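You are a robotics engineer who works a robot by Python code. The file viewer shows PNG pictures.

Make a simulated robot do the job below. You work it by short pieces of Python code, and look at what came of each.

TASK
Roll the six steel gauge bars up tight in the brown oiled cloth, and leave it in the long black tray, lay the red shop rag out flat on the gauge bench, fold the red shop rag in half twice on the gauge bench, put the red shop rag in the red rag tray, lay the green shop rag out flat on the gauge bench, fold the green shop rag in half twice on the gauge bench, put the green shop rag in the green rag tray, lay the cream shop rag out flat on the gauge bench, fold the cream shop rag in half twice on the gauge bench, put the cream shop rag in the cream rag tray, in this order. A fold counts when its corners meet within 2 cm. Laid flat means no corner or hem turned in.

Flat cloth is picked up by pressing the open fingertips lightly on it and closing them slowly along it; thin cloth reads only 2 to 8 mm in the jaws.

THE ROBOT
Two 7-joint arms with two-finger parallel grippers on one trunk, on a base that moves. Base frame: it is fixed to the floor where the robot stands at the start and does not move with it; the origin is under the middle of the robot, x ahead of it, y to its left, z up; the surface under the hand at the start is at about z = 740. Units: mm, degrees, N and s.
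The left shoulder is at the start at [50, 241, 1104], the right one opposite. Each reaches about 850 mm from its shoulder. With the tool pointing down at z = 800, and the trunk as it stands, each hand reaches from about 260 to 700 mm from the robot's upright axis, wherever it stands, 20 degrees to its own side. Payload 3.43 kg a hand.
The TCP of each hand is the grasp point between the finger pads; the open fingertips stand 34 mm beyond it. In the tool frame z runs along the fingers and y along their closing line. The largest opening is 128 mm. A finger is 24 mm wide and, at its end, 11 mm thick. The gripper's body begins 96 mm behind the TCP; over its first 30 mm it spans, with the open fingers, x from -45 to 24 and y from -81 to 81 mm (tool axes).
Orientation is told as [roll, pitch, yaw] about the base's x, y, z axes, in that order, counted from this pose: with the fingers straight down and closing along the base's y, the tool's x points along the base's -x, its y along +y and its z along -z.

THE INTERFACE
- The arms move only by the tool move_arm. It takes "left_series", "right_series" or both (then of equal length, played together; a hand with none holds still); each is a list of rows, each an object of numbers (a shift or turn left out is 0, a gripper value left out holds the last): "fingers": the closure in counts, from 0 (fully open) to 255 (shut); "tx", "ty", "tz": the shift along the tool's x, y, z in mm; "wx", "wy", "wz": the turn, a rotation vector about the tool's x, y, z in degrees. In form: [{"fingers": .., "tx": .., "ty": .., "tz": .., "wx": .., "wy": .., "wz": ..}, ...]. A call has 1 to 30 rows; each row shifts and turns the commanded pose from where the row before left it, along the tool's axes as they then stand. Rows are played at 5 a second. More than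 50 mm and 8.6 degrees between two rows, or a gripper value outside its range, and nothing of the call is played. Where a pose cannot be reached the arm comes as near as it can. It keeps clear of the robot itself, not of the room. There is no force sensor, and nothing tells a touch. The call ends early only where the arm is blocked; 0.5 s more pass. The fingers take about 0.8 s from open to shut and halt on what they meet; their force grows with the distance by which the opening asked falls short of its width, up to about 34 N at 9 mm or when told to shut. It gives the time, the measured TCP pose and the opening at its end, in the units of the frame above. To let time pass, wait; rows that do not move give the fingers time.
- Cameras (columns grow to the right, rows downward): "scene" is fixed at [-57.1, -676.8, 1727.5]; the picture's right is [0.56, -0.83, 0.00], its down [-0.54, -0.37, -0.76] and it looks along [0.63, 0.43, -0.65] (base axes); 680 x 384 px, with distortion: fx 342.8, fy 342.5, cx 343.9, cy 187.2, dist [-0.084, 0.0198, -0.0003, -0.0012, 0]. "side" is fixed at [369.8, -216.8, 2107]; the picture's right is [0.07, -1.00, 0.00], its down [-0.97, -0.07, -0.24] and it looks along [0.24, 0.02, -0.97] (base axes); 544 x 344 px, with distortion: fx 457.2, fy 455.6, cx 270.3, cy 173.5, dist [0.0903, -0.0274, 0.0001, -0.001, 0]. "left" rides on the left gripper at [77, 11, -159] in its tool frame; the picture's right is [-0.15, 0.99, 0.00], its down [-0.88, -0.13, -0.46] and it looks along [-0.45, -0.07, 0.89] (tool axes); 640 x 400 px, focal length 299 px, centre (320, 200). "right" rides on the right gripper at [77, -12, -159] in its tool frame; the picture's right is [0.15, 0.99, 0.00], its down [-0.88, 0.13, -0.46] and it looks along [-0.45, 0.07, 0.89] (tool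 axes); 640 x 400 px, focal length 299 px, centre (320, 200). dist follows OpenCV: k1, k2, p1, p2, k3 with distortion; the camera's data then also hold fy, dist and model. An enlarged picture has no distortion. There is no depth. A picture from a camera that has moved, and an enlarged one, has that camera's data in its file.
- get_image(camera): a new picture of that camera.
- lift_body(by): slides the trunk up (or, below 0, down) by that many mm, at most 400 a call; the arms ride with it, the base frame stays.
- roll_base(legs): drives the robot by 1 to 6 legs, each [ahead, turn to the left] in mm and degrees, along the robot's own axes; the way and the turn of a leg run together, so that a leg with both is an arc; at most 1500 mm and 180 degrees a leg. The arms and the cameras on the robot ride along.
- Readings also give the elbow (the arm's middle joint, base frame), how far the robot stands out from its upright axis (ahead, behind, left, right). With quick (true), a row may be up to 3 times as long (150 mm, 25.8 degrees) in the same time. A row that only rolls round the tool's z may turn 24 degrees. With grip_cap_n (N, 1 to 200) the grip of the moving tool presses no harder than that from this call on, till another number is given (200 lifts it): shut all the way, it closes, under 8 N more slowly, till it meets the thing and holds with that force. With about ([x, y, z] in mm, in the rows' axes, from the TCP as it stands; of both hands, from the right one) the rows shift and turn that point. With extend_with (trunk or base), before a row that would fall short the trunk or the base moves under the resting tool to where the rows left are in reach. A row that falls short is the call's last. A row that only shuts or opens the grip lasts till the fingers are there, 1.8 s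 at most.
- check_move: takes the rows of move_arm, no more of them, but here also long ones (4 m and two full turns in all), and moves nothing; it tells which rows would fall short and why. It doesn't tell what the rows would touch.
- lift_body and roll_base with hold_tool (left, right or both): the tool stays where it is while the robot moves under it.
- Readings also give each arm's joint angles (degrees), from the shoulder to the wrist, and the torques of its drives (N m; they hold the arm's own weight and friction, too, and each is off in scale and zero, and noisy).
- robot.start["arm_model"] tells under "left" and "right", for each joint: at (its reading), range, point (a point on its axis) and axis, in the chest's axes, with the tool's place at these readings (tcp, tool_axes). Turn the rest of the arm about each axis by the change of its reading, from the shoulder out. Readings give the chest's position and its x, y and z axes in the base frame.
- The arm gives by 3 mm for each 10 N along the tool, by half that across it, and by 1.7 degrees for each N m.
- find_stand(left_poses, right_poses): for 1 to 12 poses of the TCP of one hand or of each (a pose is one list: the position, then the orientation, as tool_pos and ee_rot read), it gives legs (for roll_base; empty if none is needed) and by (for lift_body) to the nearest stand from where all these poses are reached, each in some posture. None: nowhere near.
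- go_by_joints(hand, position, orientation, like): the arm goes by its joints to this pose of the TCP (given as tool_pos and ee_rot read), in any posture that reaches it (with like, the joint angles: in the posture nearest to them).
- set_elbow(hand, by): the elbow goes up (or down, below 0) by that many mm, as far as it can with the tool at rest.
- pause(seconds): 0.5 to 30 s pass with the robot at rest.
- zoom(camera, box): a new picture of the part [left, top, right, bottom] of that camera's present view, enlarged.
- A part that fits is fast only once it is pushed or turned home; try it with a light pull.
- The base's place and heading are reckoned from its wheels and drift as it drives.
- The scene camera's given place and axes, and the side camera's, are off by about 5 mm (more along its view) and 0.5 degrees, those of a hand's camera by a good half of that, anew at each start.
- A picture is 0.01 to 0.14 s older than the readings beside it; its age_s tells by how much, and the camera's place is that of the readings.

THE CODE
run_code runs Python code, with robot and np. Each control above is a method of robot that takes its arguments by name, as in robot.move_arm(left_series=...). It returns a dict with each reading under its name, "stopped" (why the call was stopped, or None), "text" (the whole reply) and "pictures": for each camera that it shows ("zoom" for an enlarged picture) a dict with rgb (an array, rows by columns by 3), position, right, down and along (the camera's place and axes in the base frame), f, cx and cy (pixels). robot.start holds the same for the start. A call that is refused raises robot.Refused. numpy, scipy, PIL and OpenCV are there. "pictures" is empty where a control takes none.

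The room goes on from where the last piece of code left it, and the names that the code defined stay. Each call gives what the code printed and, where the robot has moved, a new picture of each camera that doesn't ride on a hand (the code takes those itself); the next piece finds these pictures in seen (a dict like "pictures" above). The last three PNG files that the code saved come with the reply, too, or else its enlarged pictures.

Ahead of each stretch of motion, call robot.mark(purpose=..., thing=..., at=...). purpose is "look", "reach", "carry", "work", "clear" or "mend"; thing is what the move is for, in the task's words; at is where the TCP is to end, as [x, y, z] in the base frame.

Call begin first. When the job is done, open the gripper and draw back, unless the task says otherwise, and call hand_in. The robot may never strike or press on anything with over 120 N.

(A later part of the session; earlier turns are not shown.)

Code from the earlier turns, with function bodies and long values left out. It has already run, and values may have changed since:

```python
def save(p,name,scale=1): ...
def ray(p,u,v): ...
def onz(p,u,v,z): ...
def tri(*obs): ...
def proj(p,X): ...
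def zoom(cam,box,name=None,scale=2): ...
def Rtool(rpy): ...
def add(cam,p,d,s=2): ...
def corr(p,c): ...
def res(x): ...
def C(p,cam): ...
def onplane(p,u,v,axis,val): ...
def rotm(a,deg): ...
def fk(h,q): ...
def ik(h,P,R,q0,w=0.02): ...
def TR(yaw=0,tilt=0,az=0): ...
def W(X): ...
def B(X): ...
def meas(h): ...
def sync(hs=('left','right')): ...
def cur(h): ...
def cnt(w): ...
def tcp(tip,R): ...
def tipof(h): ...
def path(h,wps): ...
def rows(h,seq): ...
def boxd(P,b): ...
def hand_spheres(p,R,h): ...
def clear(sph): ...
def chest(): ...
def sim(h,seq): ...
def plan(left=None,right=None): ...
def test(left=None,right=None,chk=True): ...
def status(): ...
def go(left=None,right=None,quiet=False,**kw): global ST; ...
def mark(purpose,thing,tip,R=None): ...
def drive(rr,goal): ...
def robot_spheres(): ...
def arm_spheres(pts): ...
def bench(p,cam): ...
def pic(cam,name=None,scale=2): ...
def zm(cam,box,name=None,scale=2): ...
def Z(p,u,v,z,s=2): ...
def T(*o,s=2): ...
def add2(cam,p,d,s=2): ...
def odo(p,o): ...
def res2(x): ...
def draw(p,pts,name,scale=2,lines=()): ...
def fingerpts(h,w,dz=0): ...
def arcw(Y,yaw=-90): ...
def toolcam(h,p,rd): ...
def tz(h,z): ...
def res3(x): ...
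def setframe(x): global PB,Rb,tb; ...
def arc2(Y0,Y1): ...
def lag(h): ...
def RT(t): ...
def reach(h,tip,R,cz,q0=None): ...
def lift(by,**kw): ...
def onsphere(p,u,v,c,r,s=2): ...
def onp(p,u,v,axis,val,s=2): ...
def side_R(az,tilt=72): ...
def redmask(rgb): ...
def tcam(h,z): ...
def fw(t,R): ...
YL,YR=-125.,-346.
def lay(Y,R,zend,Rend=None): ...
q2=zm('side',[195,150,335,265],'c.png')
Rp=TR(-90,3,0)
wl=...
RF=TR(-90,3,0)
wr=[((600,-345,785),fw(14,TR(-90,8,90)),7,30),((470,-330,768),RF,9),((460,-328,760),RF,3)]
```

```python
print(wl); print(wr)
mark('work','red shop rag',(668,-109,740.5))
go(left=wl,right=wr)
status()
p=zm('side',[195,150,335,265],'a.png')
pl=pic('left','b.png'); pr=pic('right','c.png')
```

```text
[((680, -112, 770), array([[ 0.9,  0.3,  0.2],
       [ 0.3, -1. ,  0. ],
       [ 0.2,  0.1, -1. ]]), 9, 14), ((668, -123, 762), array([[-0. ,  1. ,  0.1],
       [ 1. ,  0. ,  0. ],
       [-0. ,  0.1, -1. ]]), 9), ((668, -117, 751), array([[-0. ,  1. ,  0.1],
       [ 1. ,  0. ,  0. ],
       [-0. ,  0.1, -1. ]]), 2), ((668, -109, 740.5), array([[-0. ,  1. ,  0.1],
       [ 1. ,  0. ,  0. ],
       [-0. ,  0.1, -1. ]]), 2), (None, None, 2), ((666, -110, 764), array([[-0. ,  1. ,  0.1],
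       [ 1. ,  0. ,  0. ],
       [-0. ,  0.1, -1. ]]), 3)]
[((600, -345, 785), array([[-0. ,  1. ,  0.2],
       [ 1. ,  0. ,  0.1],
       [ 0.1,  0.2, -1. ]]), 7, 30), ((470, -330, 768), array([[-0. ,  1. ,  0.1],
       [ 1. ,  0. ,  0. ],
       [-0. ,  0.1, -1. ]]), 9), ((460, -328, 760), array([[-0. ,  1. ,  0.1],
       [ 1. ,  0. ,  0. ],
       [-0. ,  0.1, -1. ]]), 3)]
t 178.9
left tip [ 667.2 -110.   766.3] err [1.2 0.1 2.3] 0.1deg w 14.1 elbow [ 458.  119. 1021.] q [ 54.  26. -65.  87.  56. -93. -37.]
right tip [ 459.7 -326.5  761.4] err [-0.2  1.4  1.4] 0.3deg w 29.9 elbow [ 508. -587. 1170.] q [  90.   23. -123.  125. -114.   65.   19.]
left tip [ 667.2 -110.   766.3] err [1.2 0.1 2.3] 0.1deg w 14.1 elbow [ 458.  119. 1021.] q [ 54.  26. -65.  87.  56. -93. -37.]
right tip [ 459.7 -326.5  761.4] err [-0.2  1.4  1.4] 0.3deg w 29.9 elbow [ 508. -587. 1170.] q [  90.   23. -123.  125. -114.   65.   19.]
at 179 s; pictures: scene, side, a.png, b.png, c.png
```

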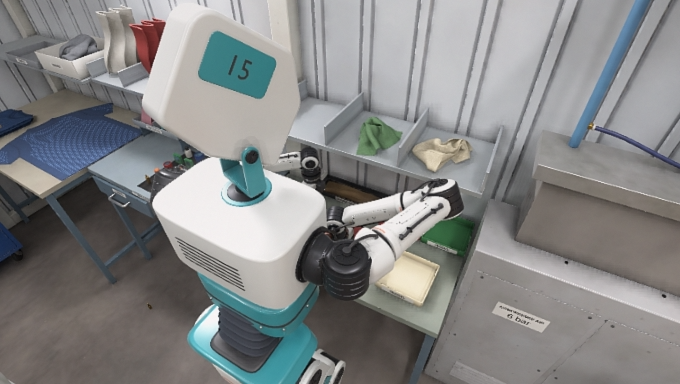

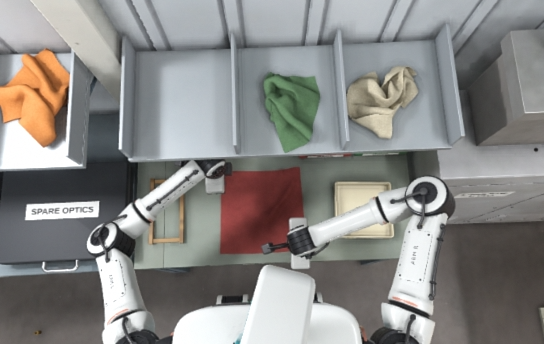

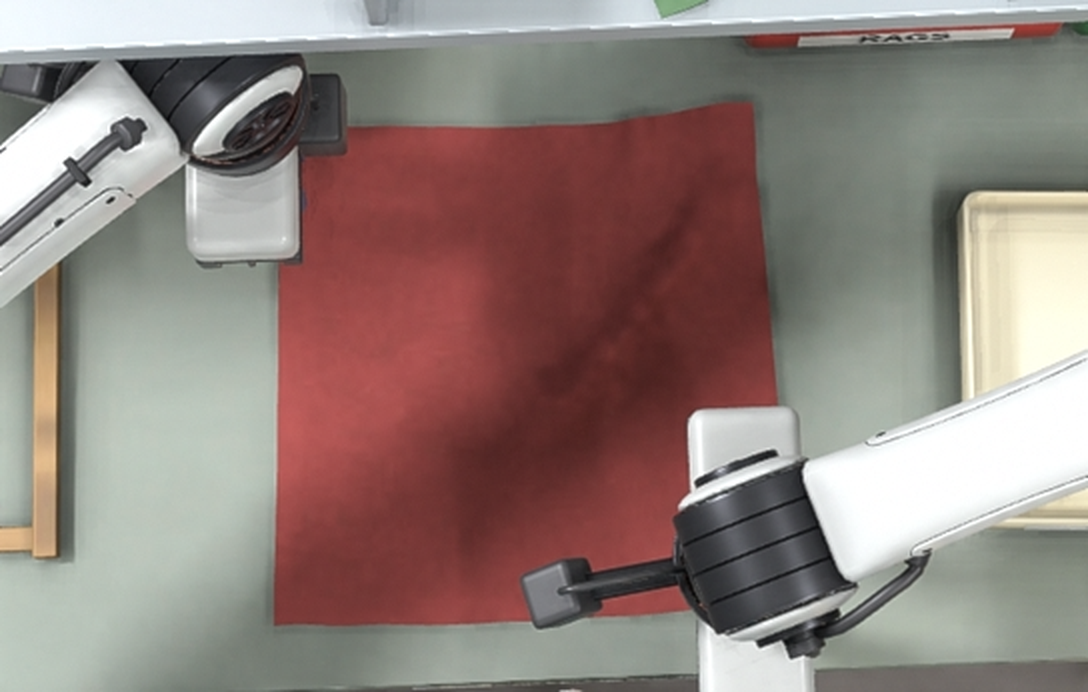

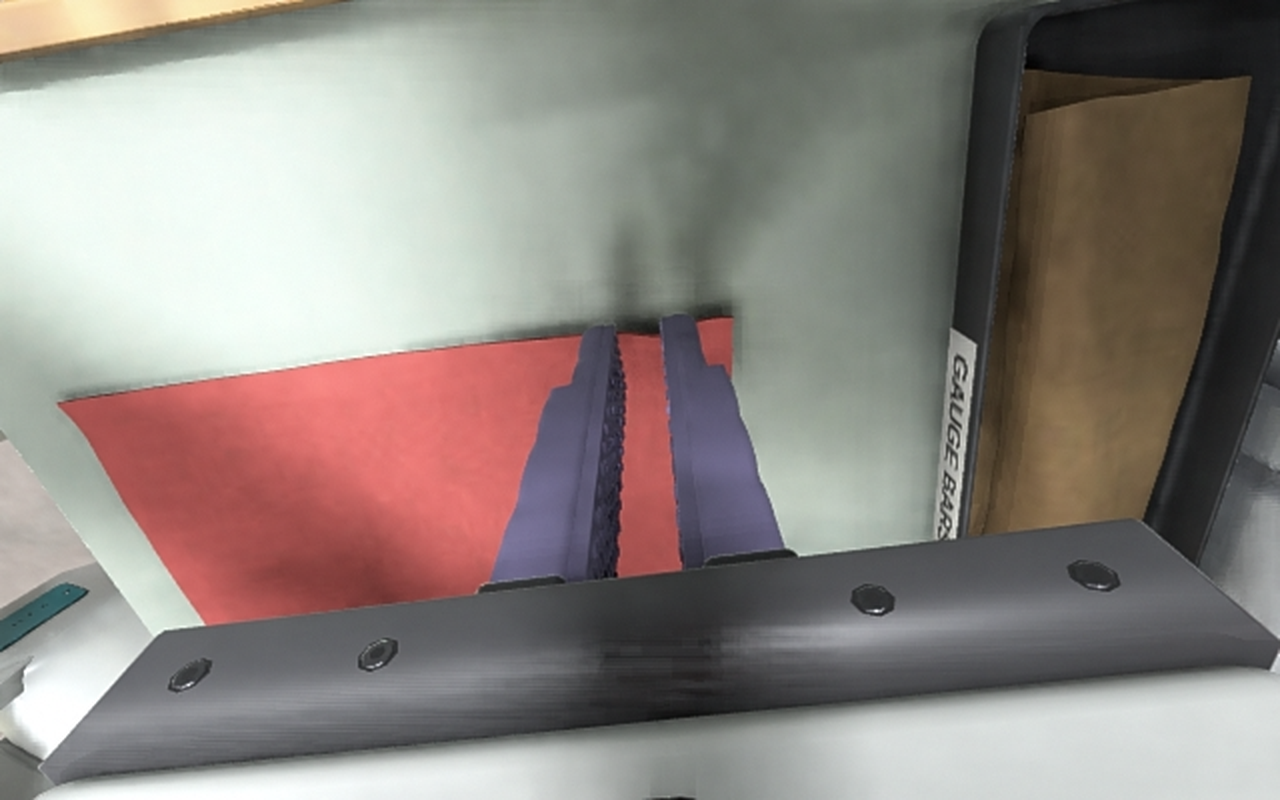

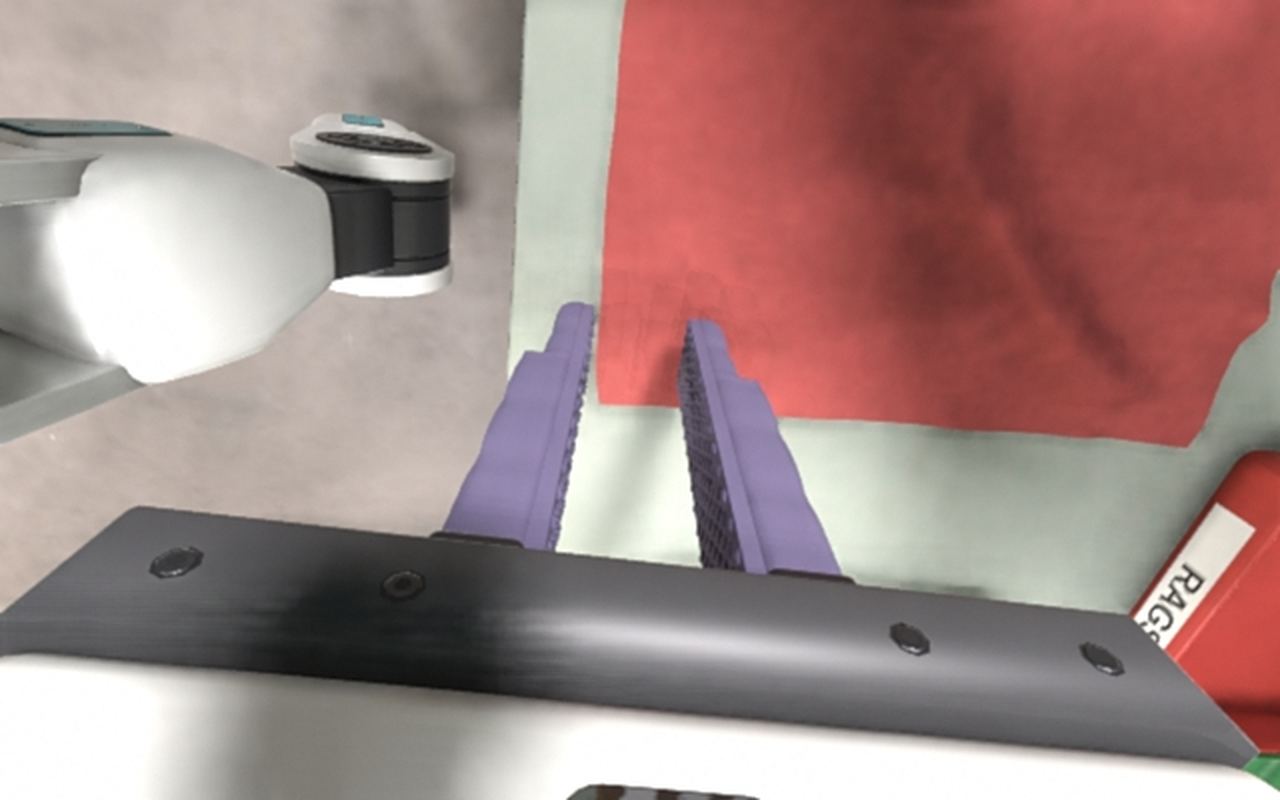

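```python
print('NL',Z(pl,60,402,741.5),Z(p,275,625,741.5))
print('FL',Z(pl,733,317,741.5))
print('NR',Z(pr,598,403,741.5))
print('FR',Z(pr,1189,447,741.5),Z(p,752,101,741.5),T((pr,1189,447),(p,752,101)))
for uv in [(700,108),(640,118),(560,125),(450,126),(360,127)]: print(uv,Z(p,*uv,741.5))
for uv in [(1210,400),(1235,350),(1268,318),(1278,270)]: print(uv,Z(pr,*uv,741.5))
for uv in [(733,360),(700,318),(640,334),(560,338),(300,368)]: print(uv,Z(pl,*uv,741.5))
a=zm('left',[240,100,420,230],'a.png')
b=zm('right',[460,80,640,260],'b.png')
import inspect
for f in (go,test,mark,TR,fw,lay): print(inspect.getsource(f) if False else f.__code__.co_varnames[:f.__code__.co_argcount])
```

```text
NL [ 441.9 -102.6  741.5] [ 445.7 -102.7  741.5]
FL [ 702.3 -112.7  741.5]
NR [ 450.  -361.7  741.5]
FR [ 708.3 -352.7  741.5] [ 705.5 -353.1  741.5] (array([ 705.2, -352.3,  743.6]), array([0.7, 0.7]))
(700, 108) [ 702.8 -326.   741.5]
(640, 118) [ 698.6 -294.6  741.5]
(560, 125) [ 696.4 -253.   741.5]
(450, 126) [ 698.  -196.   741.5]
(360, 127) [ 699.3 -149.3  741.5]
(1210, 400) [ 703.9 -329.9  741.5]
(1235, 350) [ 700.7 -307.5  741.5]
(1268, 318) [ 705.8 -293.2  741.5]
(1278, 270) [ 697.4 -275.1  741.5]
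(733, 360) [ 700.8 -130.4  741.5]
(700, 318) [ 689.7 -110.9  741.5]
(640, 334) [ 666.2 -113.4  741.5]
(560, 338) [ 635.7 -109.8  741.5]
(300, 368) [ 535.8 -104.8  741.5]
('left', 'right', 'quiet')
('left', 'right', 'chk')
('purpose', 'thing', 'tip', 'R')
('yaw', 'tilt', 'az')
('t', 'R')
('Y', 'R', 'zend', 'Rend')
at 179 s; pictures: a.png, b.png
```

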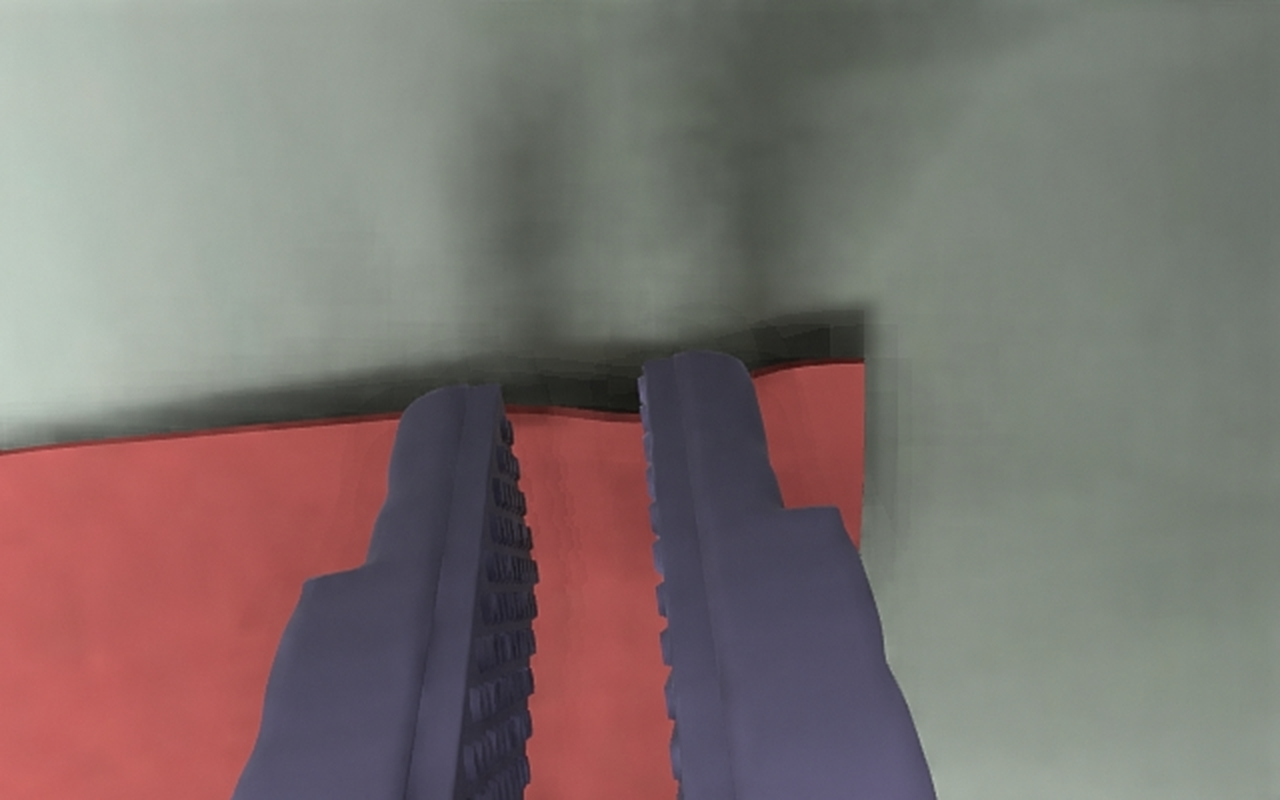

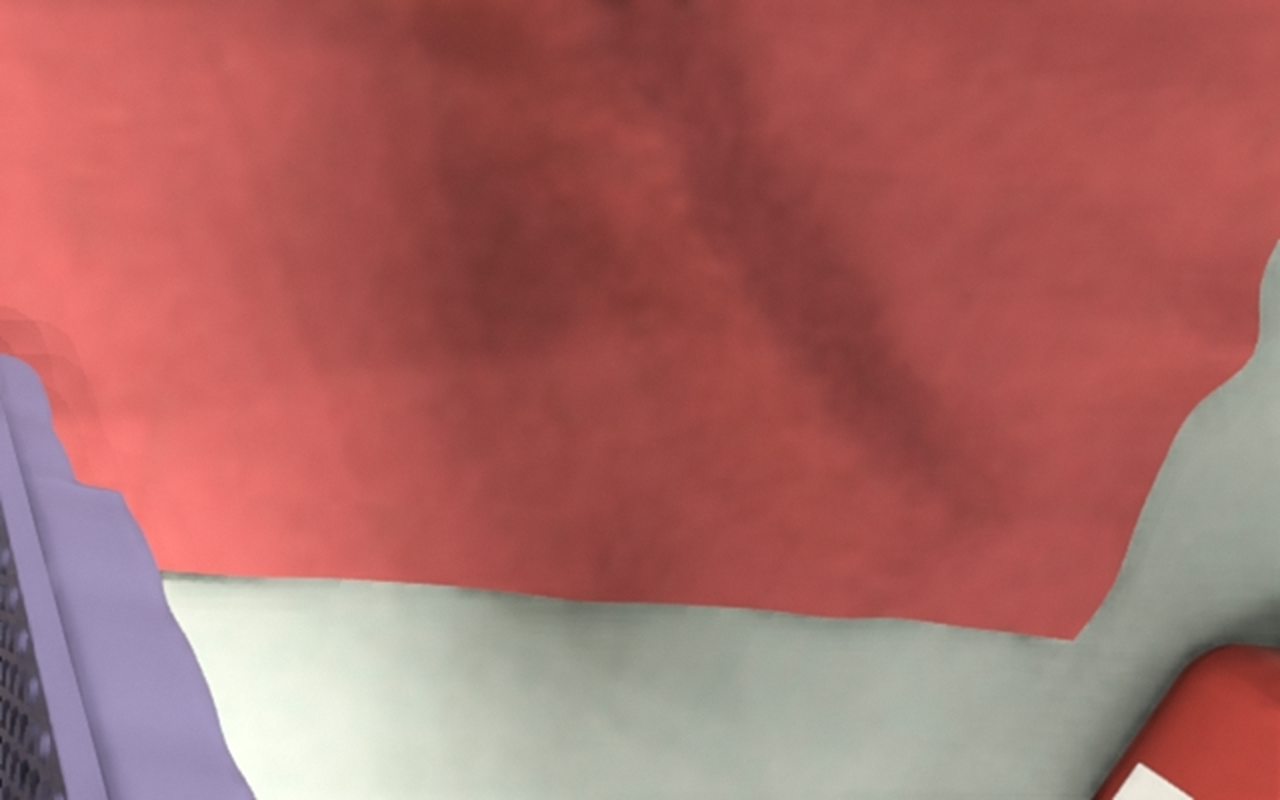

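```python
RF=TR(-90,3,0)
wl=[((600,-122,772),RF,3,22),((525,-133,768),RF,3,30)]
test(left=wl)
mark('reach','red shop rag',(455,-137,740))
go(left=wl)
p=zm('side',[205,155,275,215],'a.png')
pl=pic('left','b.png')
pz=zm('left',[440,100,620,230],'c.png')
```

```text
sim left ik err 0.0 clearance (27, 'shelf', 29, 0) q end [  45.   32.  -69.  117.   51. -100.  -16.] j4 92.0 117.0 |j6| 100.0 |j7| 34.0
  left 6 rows, max step 29.6 mm 0.0 deg
  hand-hand gap (68, 5)
   every row is in reach
t 180.5
left tip [ 525.7 -133.1  769.9] err [ 0.5 -0.2  1.9] 0.4deg w 30.1 elbow [421. 149. 995.] q [  45.   32.  -69.  118.   50. -100.  -16.]
right tip [ 459.5 -326.5  761.3] err [-0.3  1.4  1.3] 0.4deg w 29.9 elbow [ 508. -587. 1170.] q [  90.   23. -123.  125. -114.   65.   19.]
at 181 s; pictures: scene, side, a.png, b.png, c.png
```

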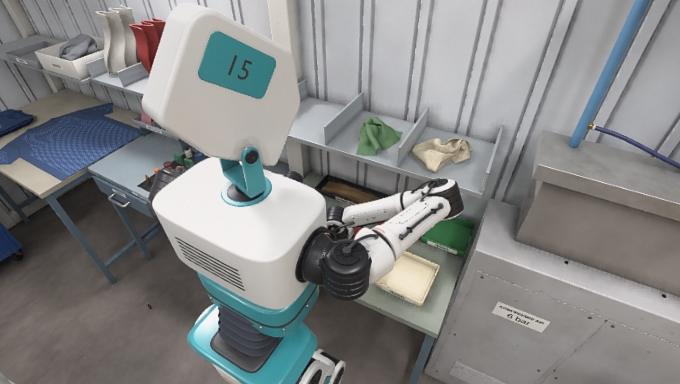

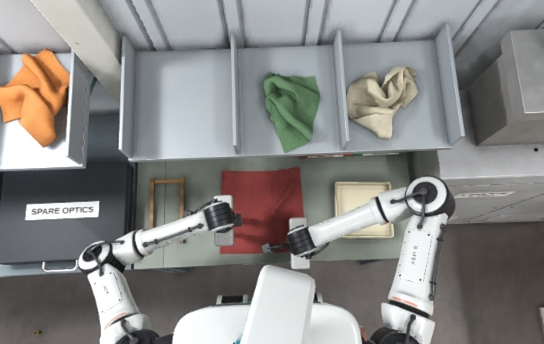

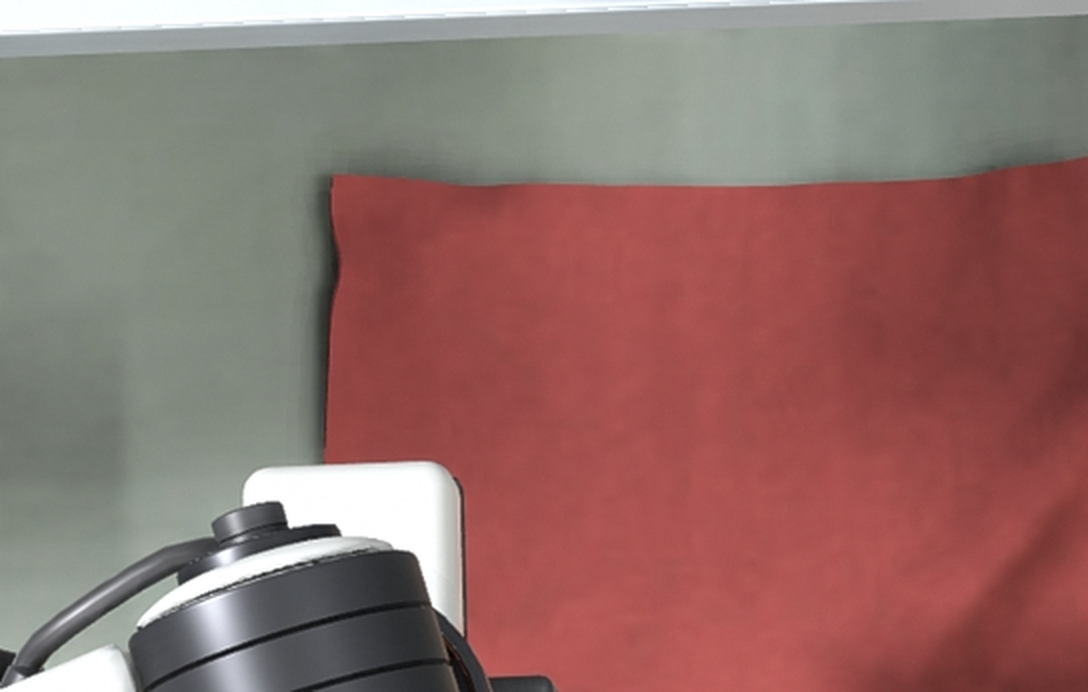

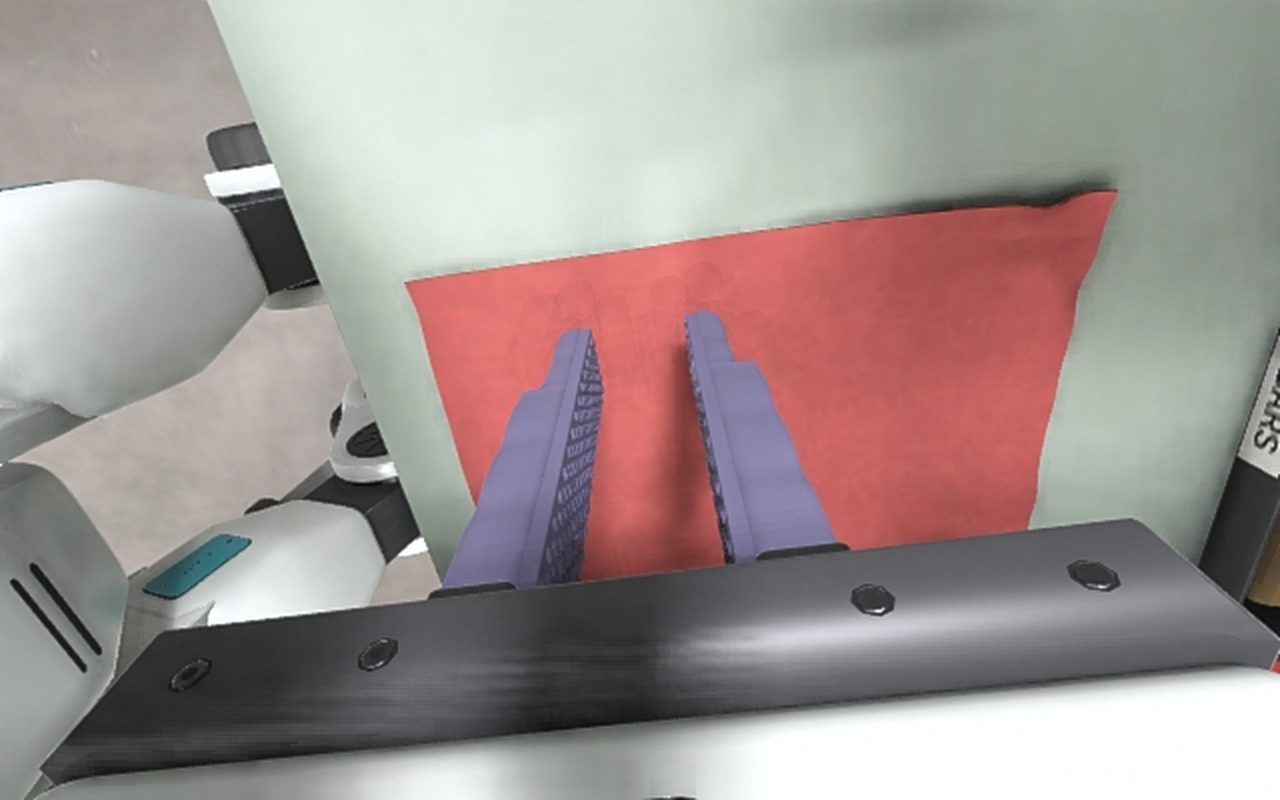

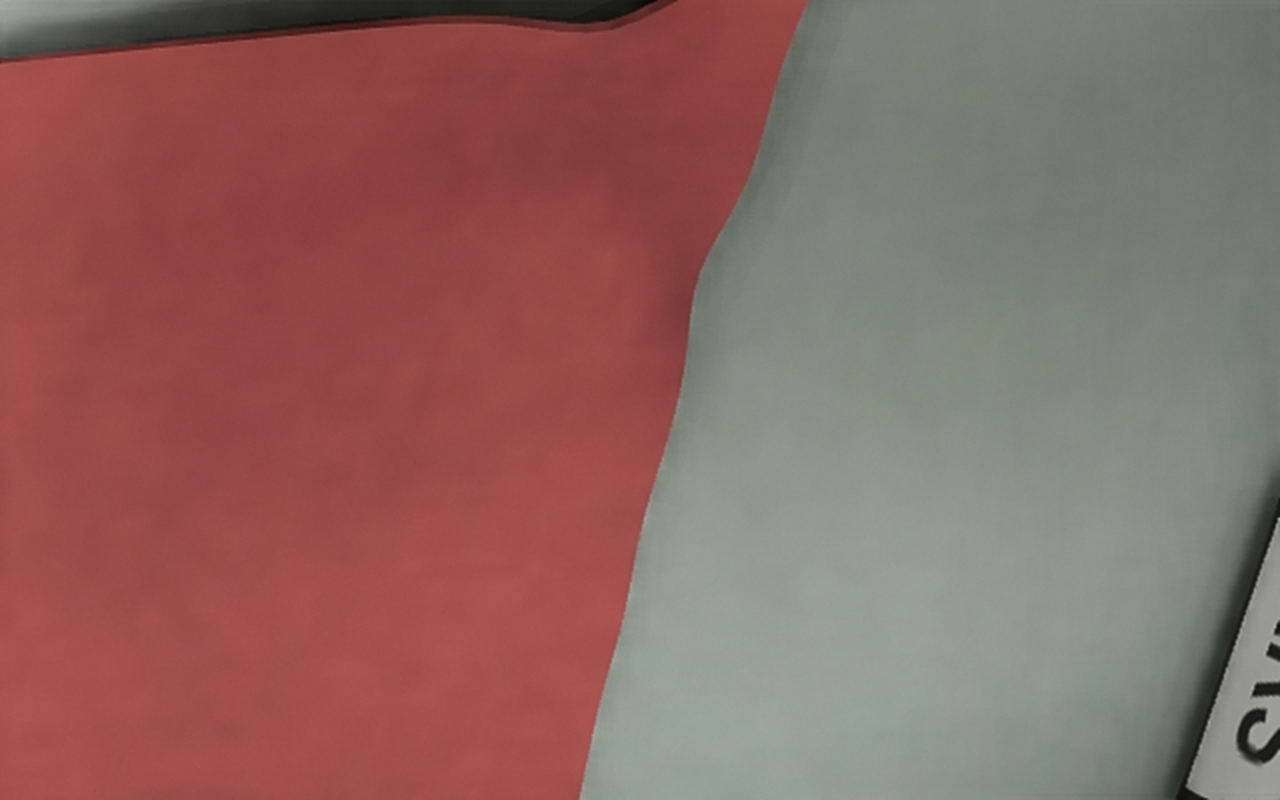

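```python
print('FL',T((p,333,175),(pl,1117,191)))
print('peak',T((p,340,270),(pl,1045,207)))
print('NL',Z(pl,406,282,741.5))
for uv in [(333,175),(331,210),(340,270),(332,310),(327,400),(325,460),(470,186),(750,186)]: print(uv,Z(p,*uv,741.5))
for uv in [(1117,191),(1085,192),(1045,207),(1000,206),(900,216),(800,228),(600,257),(1100,245),(1078,290),(1050,400),(1030,520)]: print(uv,Z(pl,*uv,741.5))
```

```text
FL (array([ 702. , -111. ,  747.1]), array([0.8, 0.8]))
peak (array([ 675.3, -112.4,  748.5]), array([0.4, 0.4]))
NL [ 443.8 -103.2  741.5]
(333, 175) [ 703.9 -109.7  741.5]
(331, 210) [ 694.1 -109.1  741.5]
(340, 270) [ 677.3 -111.4  741.5]
(332, 310) [ 666.3 -109.1  741.5]
(327, 400) [ 641.5 -107.5  741.5]
(325, 460) [ 625.1 -106.8  741.5]
(470, 186) [ 699.4 -146.9  741.5]
(750, 186) [ 696.6 -222.8  741.5]
(1117, 191) [ 705.9 -113.   741.5]
(1085, 192) [ 694.  -111.5  741.5]
(1045, 207) [ 679.9 -114.5  741.5]
(1000, 206) [ 663.  -111.4  741.5]
(900, 216) [ 626.2 -109.1  741.5]
(800, 228) [ 589.5 -107.4  741.5]
(600, 257) [ 515.6 -105.8  741.5]
(1100, 245) [ 703.4 -132.4  741.5]
(1078, 290) [ 698.  -149.2  741.5]
(1050, 400) [ 694.4 -197.5  741.5]
(1030, 520) [ 694.8 -262.4  741.5]
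at 181 s; pictures: none, as the robot has not moved
```

```python
xl,xr=454.0,458.3
def pinch_rows(x,y,z,R,dx=13.0):
    return [((x+dx,y,z),R,5,[24,18,12,6,0]),(None,None,2)]
wl=[((470,-136,762),RF,3,30),((xl,-136,750),RF,2),((xl,-136,738.5),RF,3),(None,None,1)]+pinch_rows(xl,-136,738.5,RF)
wr=[(None,None,3),((xr,-329.5,750),RF,2),((xr,-329.5,738.7),RF,3),(None,None,1)]+pinch_rows(xr,-329.5,738.7,RF)
test(left=wl,right=wr)
mark('reach','red shop rag',(xl,-136,739))
go(left=wl,right=wr)
a=zm('left',[230,90,410,220],'a.png')
b=zm('right',[230,90,410,220],'b.png')
p=zm('side',[195,150,335,265],'c.png')
```

```text
sim left ik err 0.0 clearance (100, 'case', 19, 6) q end [ 38.  34. -74. 124.  43. -99. -10.] j4 120.0 128.0 |j6| 102.0 |j7| 14.0
 sim right ik err 0.0 clearance (71, 'shelf', 19, 6) q end [  87.   22. -124.  121. -116.   63.   17.] j4 121.0 125.0 |j6| 65.0 |j7| 19.0
  left 16 rows, max step 22.2 mm 0.0 deg
  right 16 rows, max step 6.2 mm 0.0 deg
  hand-hand gap (40, 3)
   every row is in reach
t 184.1
left tip [ 466.9 -135.7  742.8] err [-0.1  0.3  4.3] 0.1deg w 2.6 elbow [395. 156. 976.] q [ 38.  34. -74. 124.  44. -99.  -9.]
right tip [ 469.  -327.   741.9] err [-2.   2.4  3.2] 0.5deg w 7.2 elbow [ 507. -584. 1158.] q [  87.   22. -124.  122. -115.   63.   17.]
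at 184 s; pictures: scene, side, a.png, b.png, c.png
```

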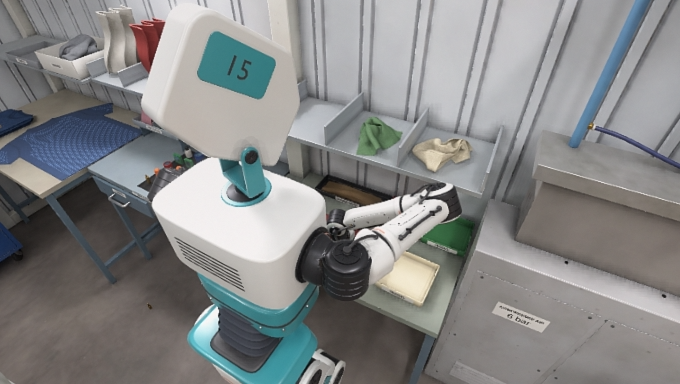

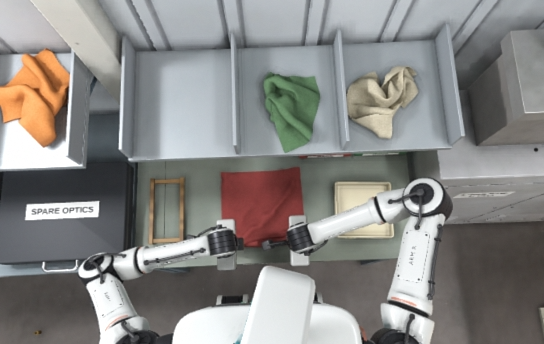

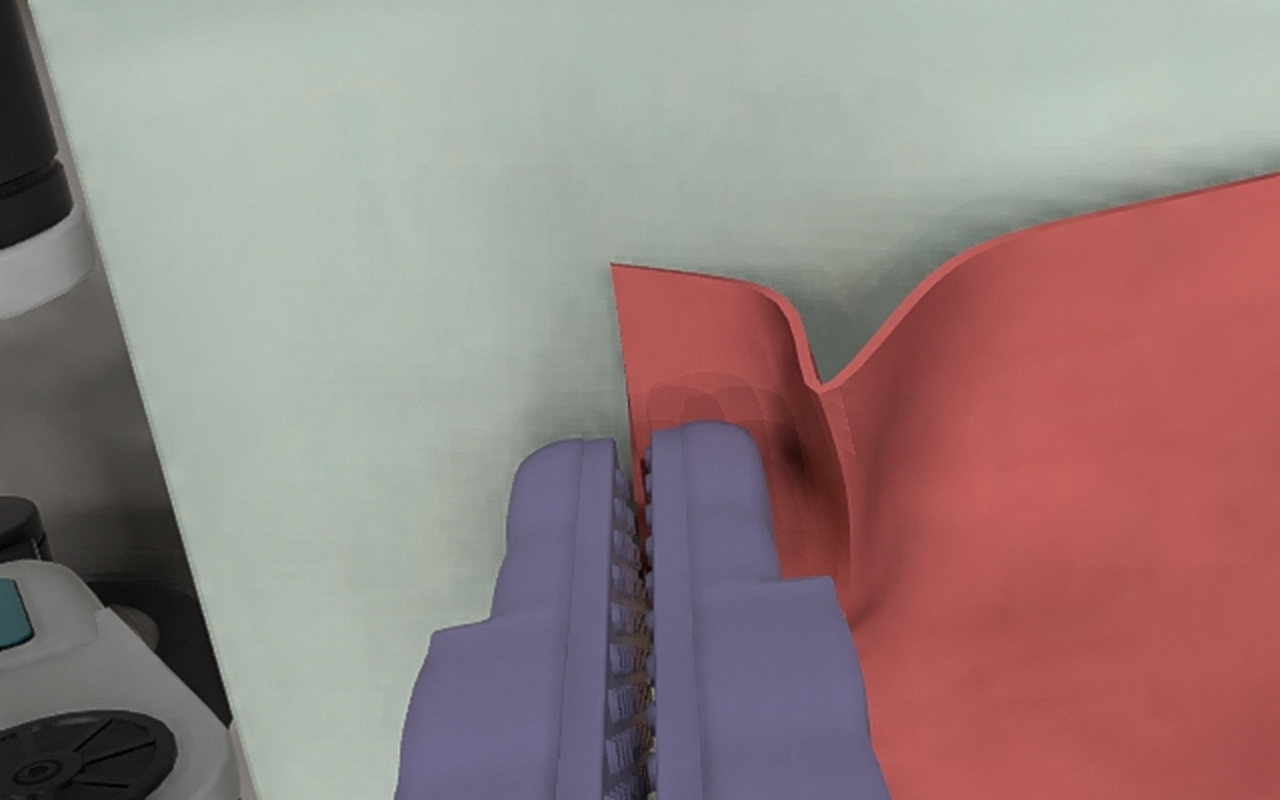

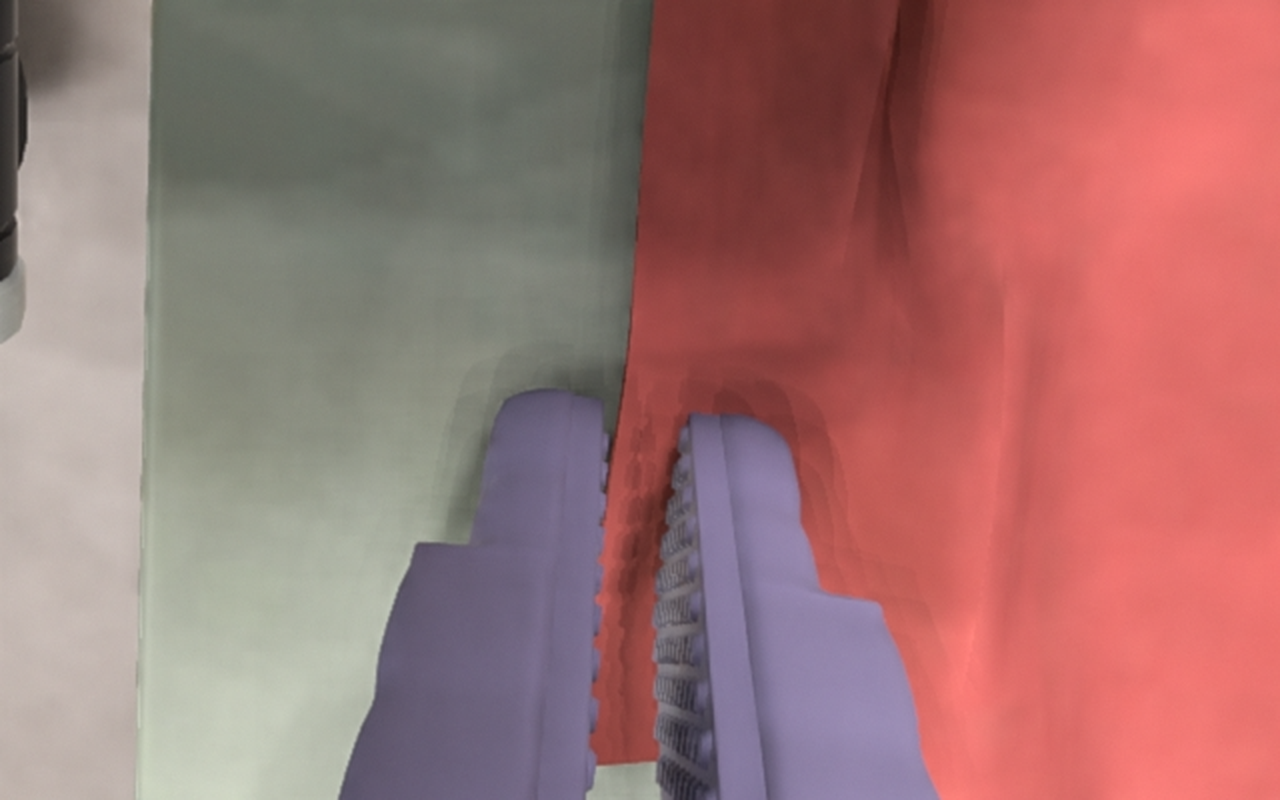

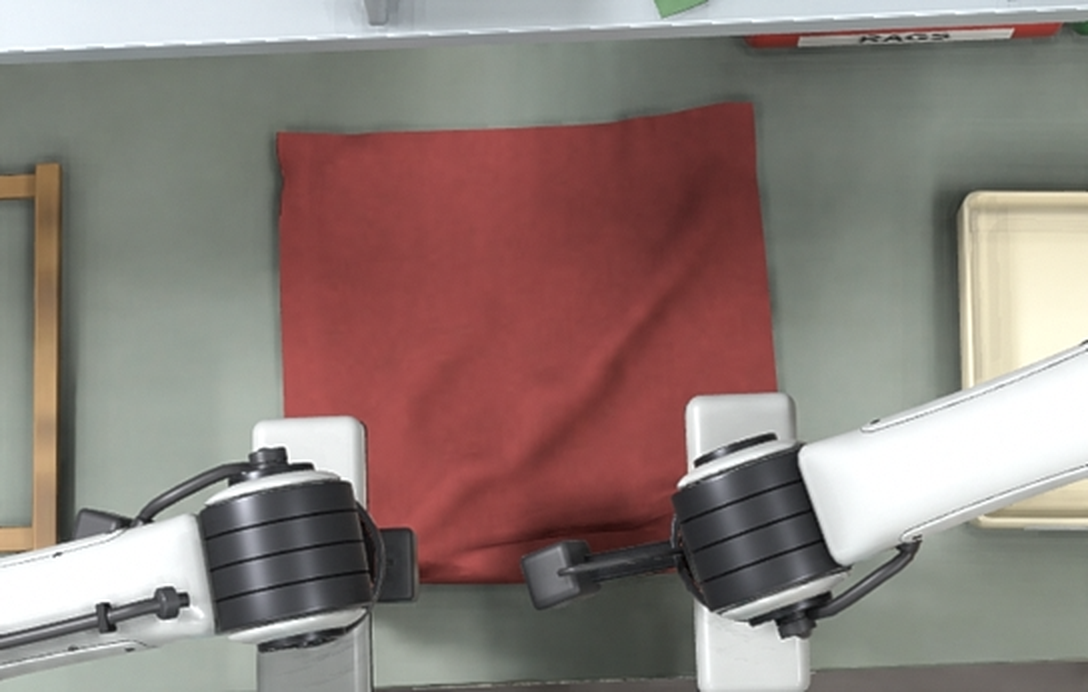

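```python
wl=[((472,-136,752),RF,2),((486,-136.5,775),TR(-90,5,0),2)]
wr=[((475,-329.5,752),RF,2),((488,-329,775),TR(-90,5,0),2)]
mark('work','red shop rag',(690,-137,750))
go(left=wl,right=wr)
a=zm('left',[200,70,440,250],'a.png')
b=zm('right',[200,70,440,250],'b.png')
p=zm('side',[195,150,335,265],'c.png')
```

```text
t 185.5
left tip [ 486.9 -136.1  776.7] err [0.8 0.3 1.7] 0.2deg w 2.3 elbow [408. 149. 986.] q [  42.   33.  -71.  127.   47. -104.   -9.]
right tip [ 487.3 -327.9  776.3] err [-0.5  1.   1.3] 0.3deg w 0.0 elbow [ 505. -590. 1184.] q [  93.   24. -122.  124. -111.   64.   16.]
at 186 s; pictures: scene, side, a.png, b.png, c.png
```

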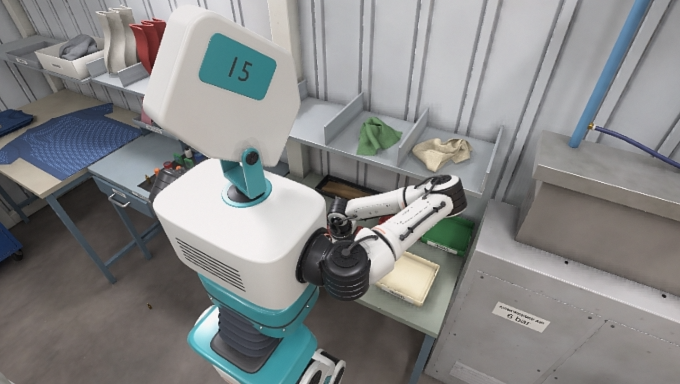

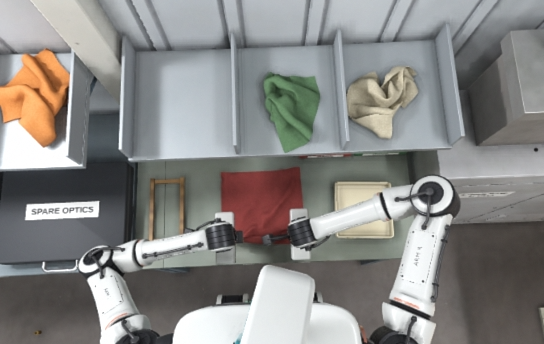

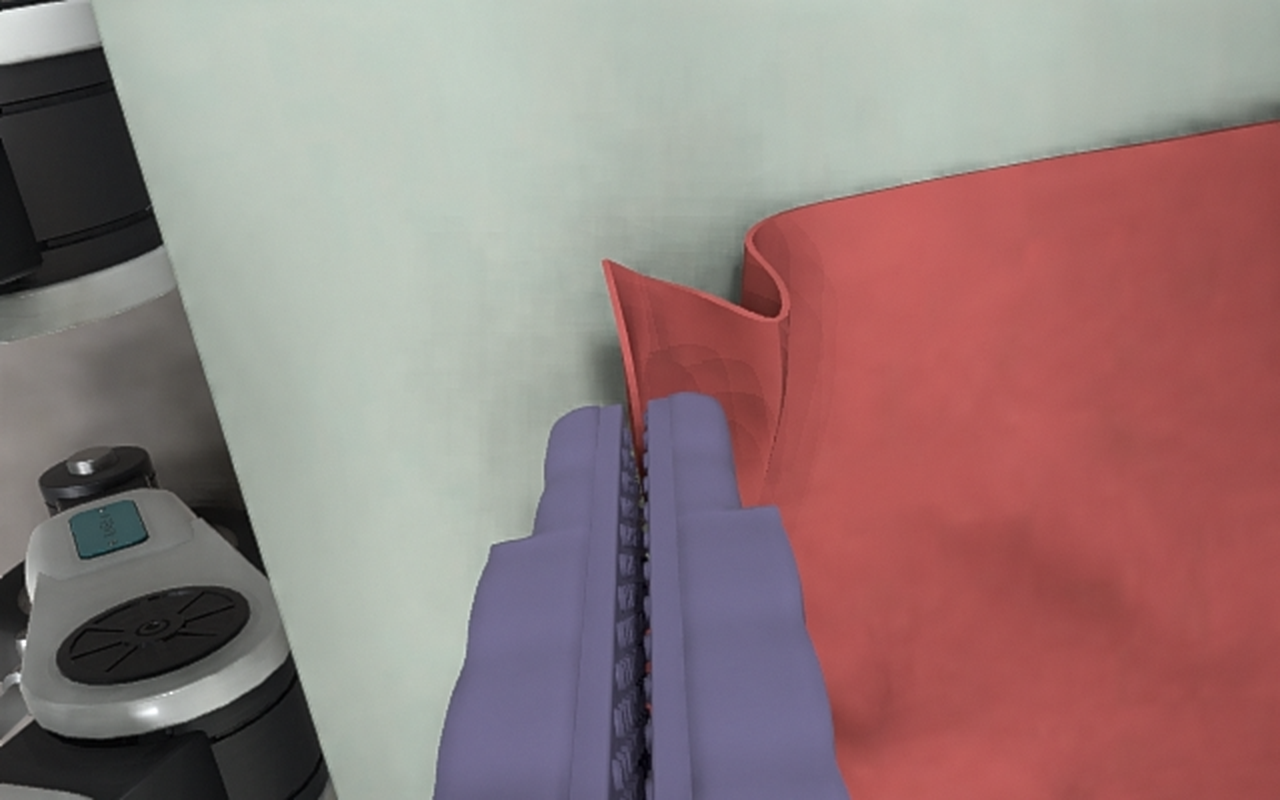

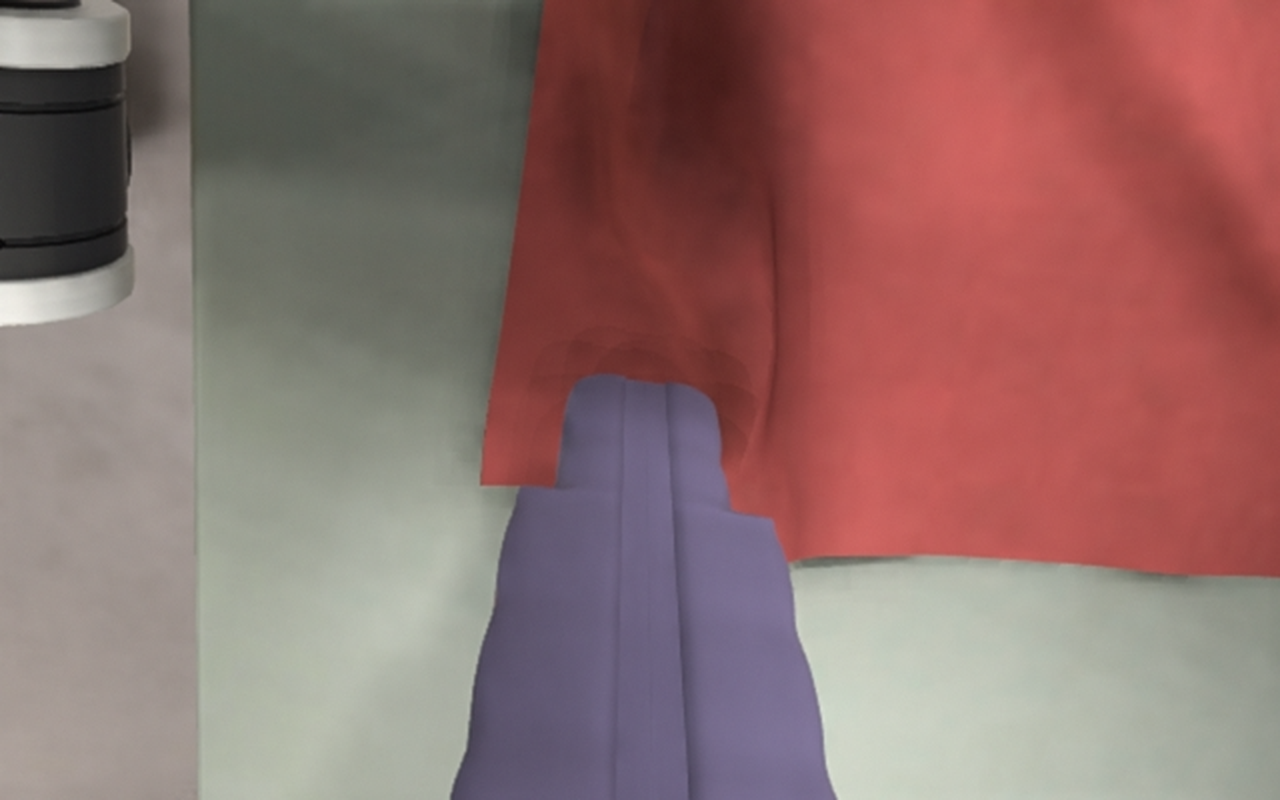

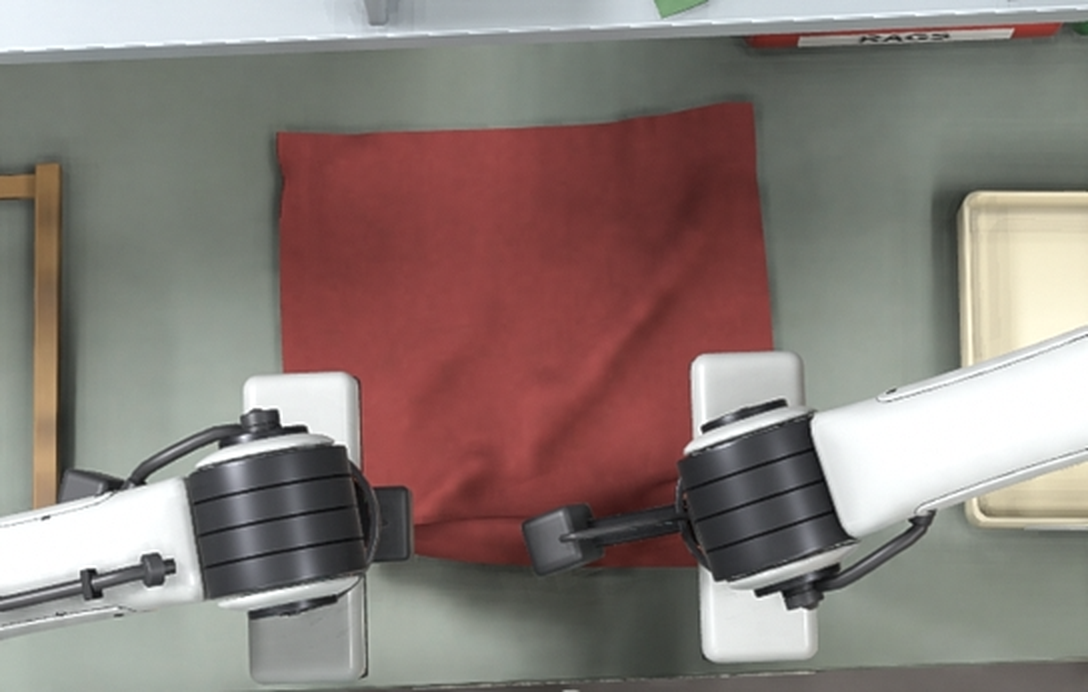

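```python
for uv in [(481,484),(490,400),(505,300),(522,150),(543,0),(775,300),(790,562),(930,555),(1270,576)]: print(uv,Z(b,*uv,741.5))
for uv in [(420,555),(520,567),(600,566),(700,566),(277,131),(752,101),(500,128)]: print(uv,Z(p,*uv,741.5))
pr=pic('right','a.png')
print(meas('right')[1], meas('left')[1])
```

```text
(481, 484) [ 463.7 -352.4  741.5]
(490, 400) [ 463.8 -336.1  741.5]
(505, 300) [ 464.7 -317.8  741.5]
(522, 150) [ 465.  -292.6  741.5]
(543, 0) [ 465.9 -269.8  741.5]
(775, 300) [ 511.3 -312.1  741.5]
(790, 562) [ 524.  -362.4  741.5]
(930, 555) [ 551.2 -358.2  741.5]
(1270, 576) [ 622.1 -355.7  741.5]
(420, 555) [ 477.6 -175.4  741.5]
(520, 567) [ 469.8 -225.1  741.5]
(600, 566) [ 468.8 -265.   741.5]
(700, 566) [ 467.  -314.8  741.5]
(277, 131) [ 698.7 -106.2  741.5]
(752, 101) [ 705.5 -353.1  741.5]
(500, 128) [ 696.  -221.9  741.5]
[[-0.1  1.   0.1]
 [ 1.   0.1  0. ]
 [ 0.   0.1 -1. ]] [[-0.1  1.   0.1]
 [ 1.   0.1  0. ]
 [ 0.   0.1 -1. ]]
at 186 s; pictures: a.png
```

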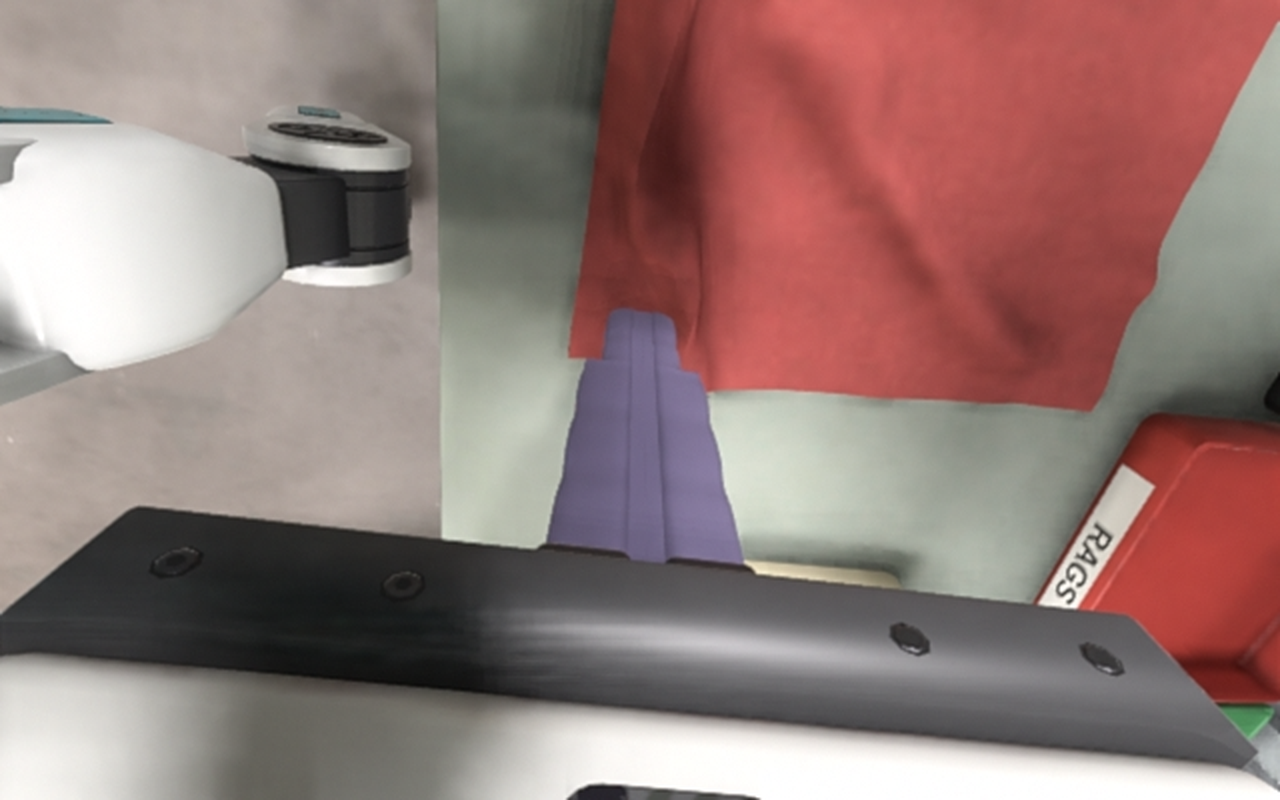

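```python
R1=TR(-90,1.2,0)
xr=471.0
wr=[((474,-325.5,765),TR(-90,2,0),3,27),((xr,-325.5,750),R1,2),((xr,-325.5,738.2),R1,3),(None,None,1),((xr+6.5,-325.5,738.2),R1,3,[22,18,14])]
test(right=wr)
mark('mend','red shop rag',(xr,-325.5,739))
go(right=wr)
b=zm('right',[250,110,390,210],'b.png')
```

```text
sim right ik err 0.0 clearance (70, 'shelf', 19, 6) q end [  88.   22. -124.  119. -112.   62.   13.] j4 119.0 124.0 |j6| 64.0 |j7| 15.0
  right 12 rows, max step 7.7 mm 1.0 deg
  hand-hand gap (30, 9)
   every row is in reach
t 188.5
left tip [ 486.4 -136.2  776.5] err [0.3 0.2 1.5] 0.3deg w 2.3 elbow [408. 149. 986.] q [  42.   33.  -71.  127.   47. -104.   -9.]
right tip [ 476.4 -321.9  741.2] err [-1.1  3.6  3. ] 0.1deg w 12.6 elbow [ 509. -583. 1157.] q [  88.   22. -123.  119. -112.   62.   14.]
at 188 s; pictures: scene, side, b.png
```

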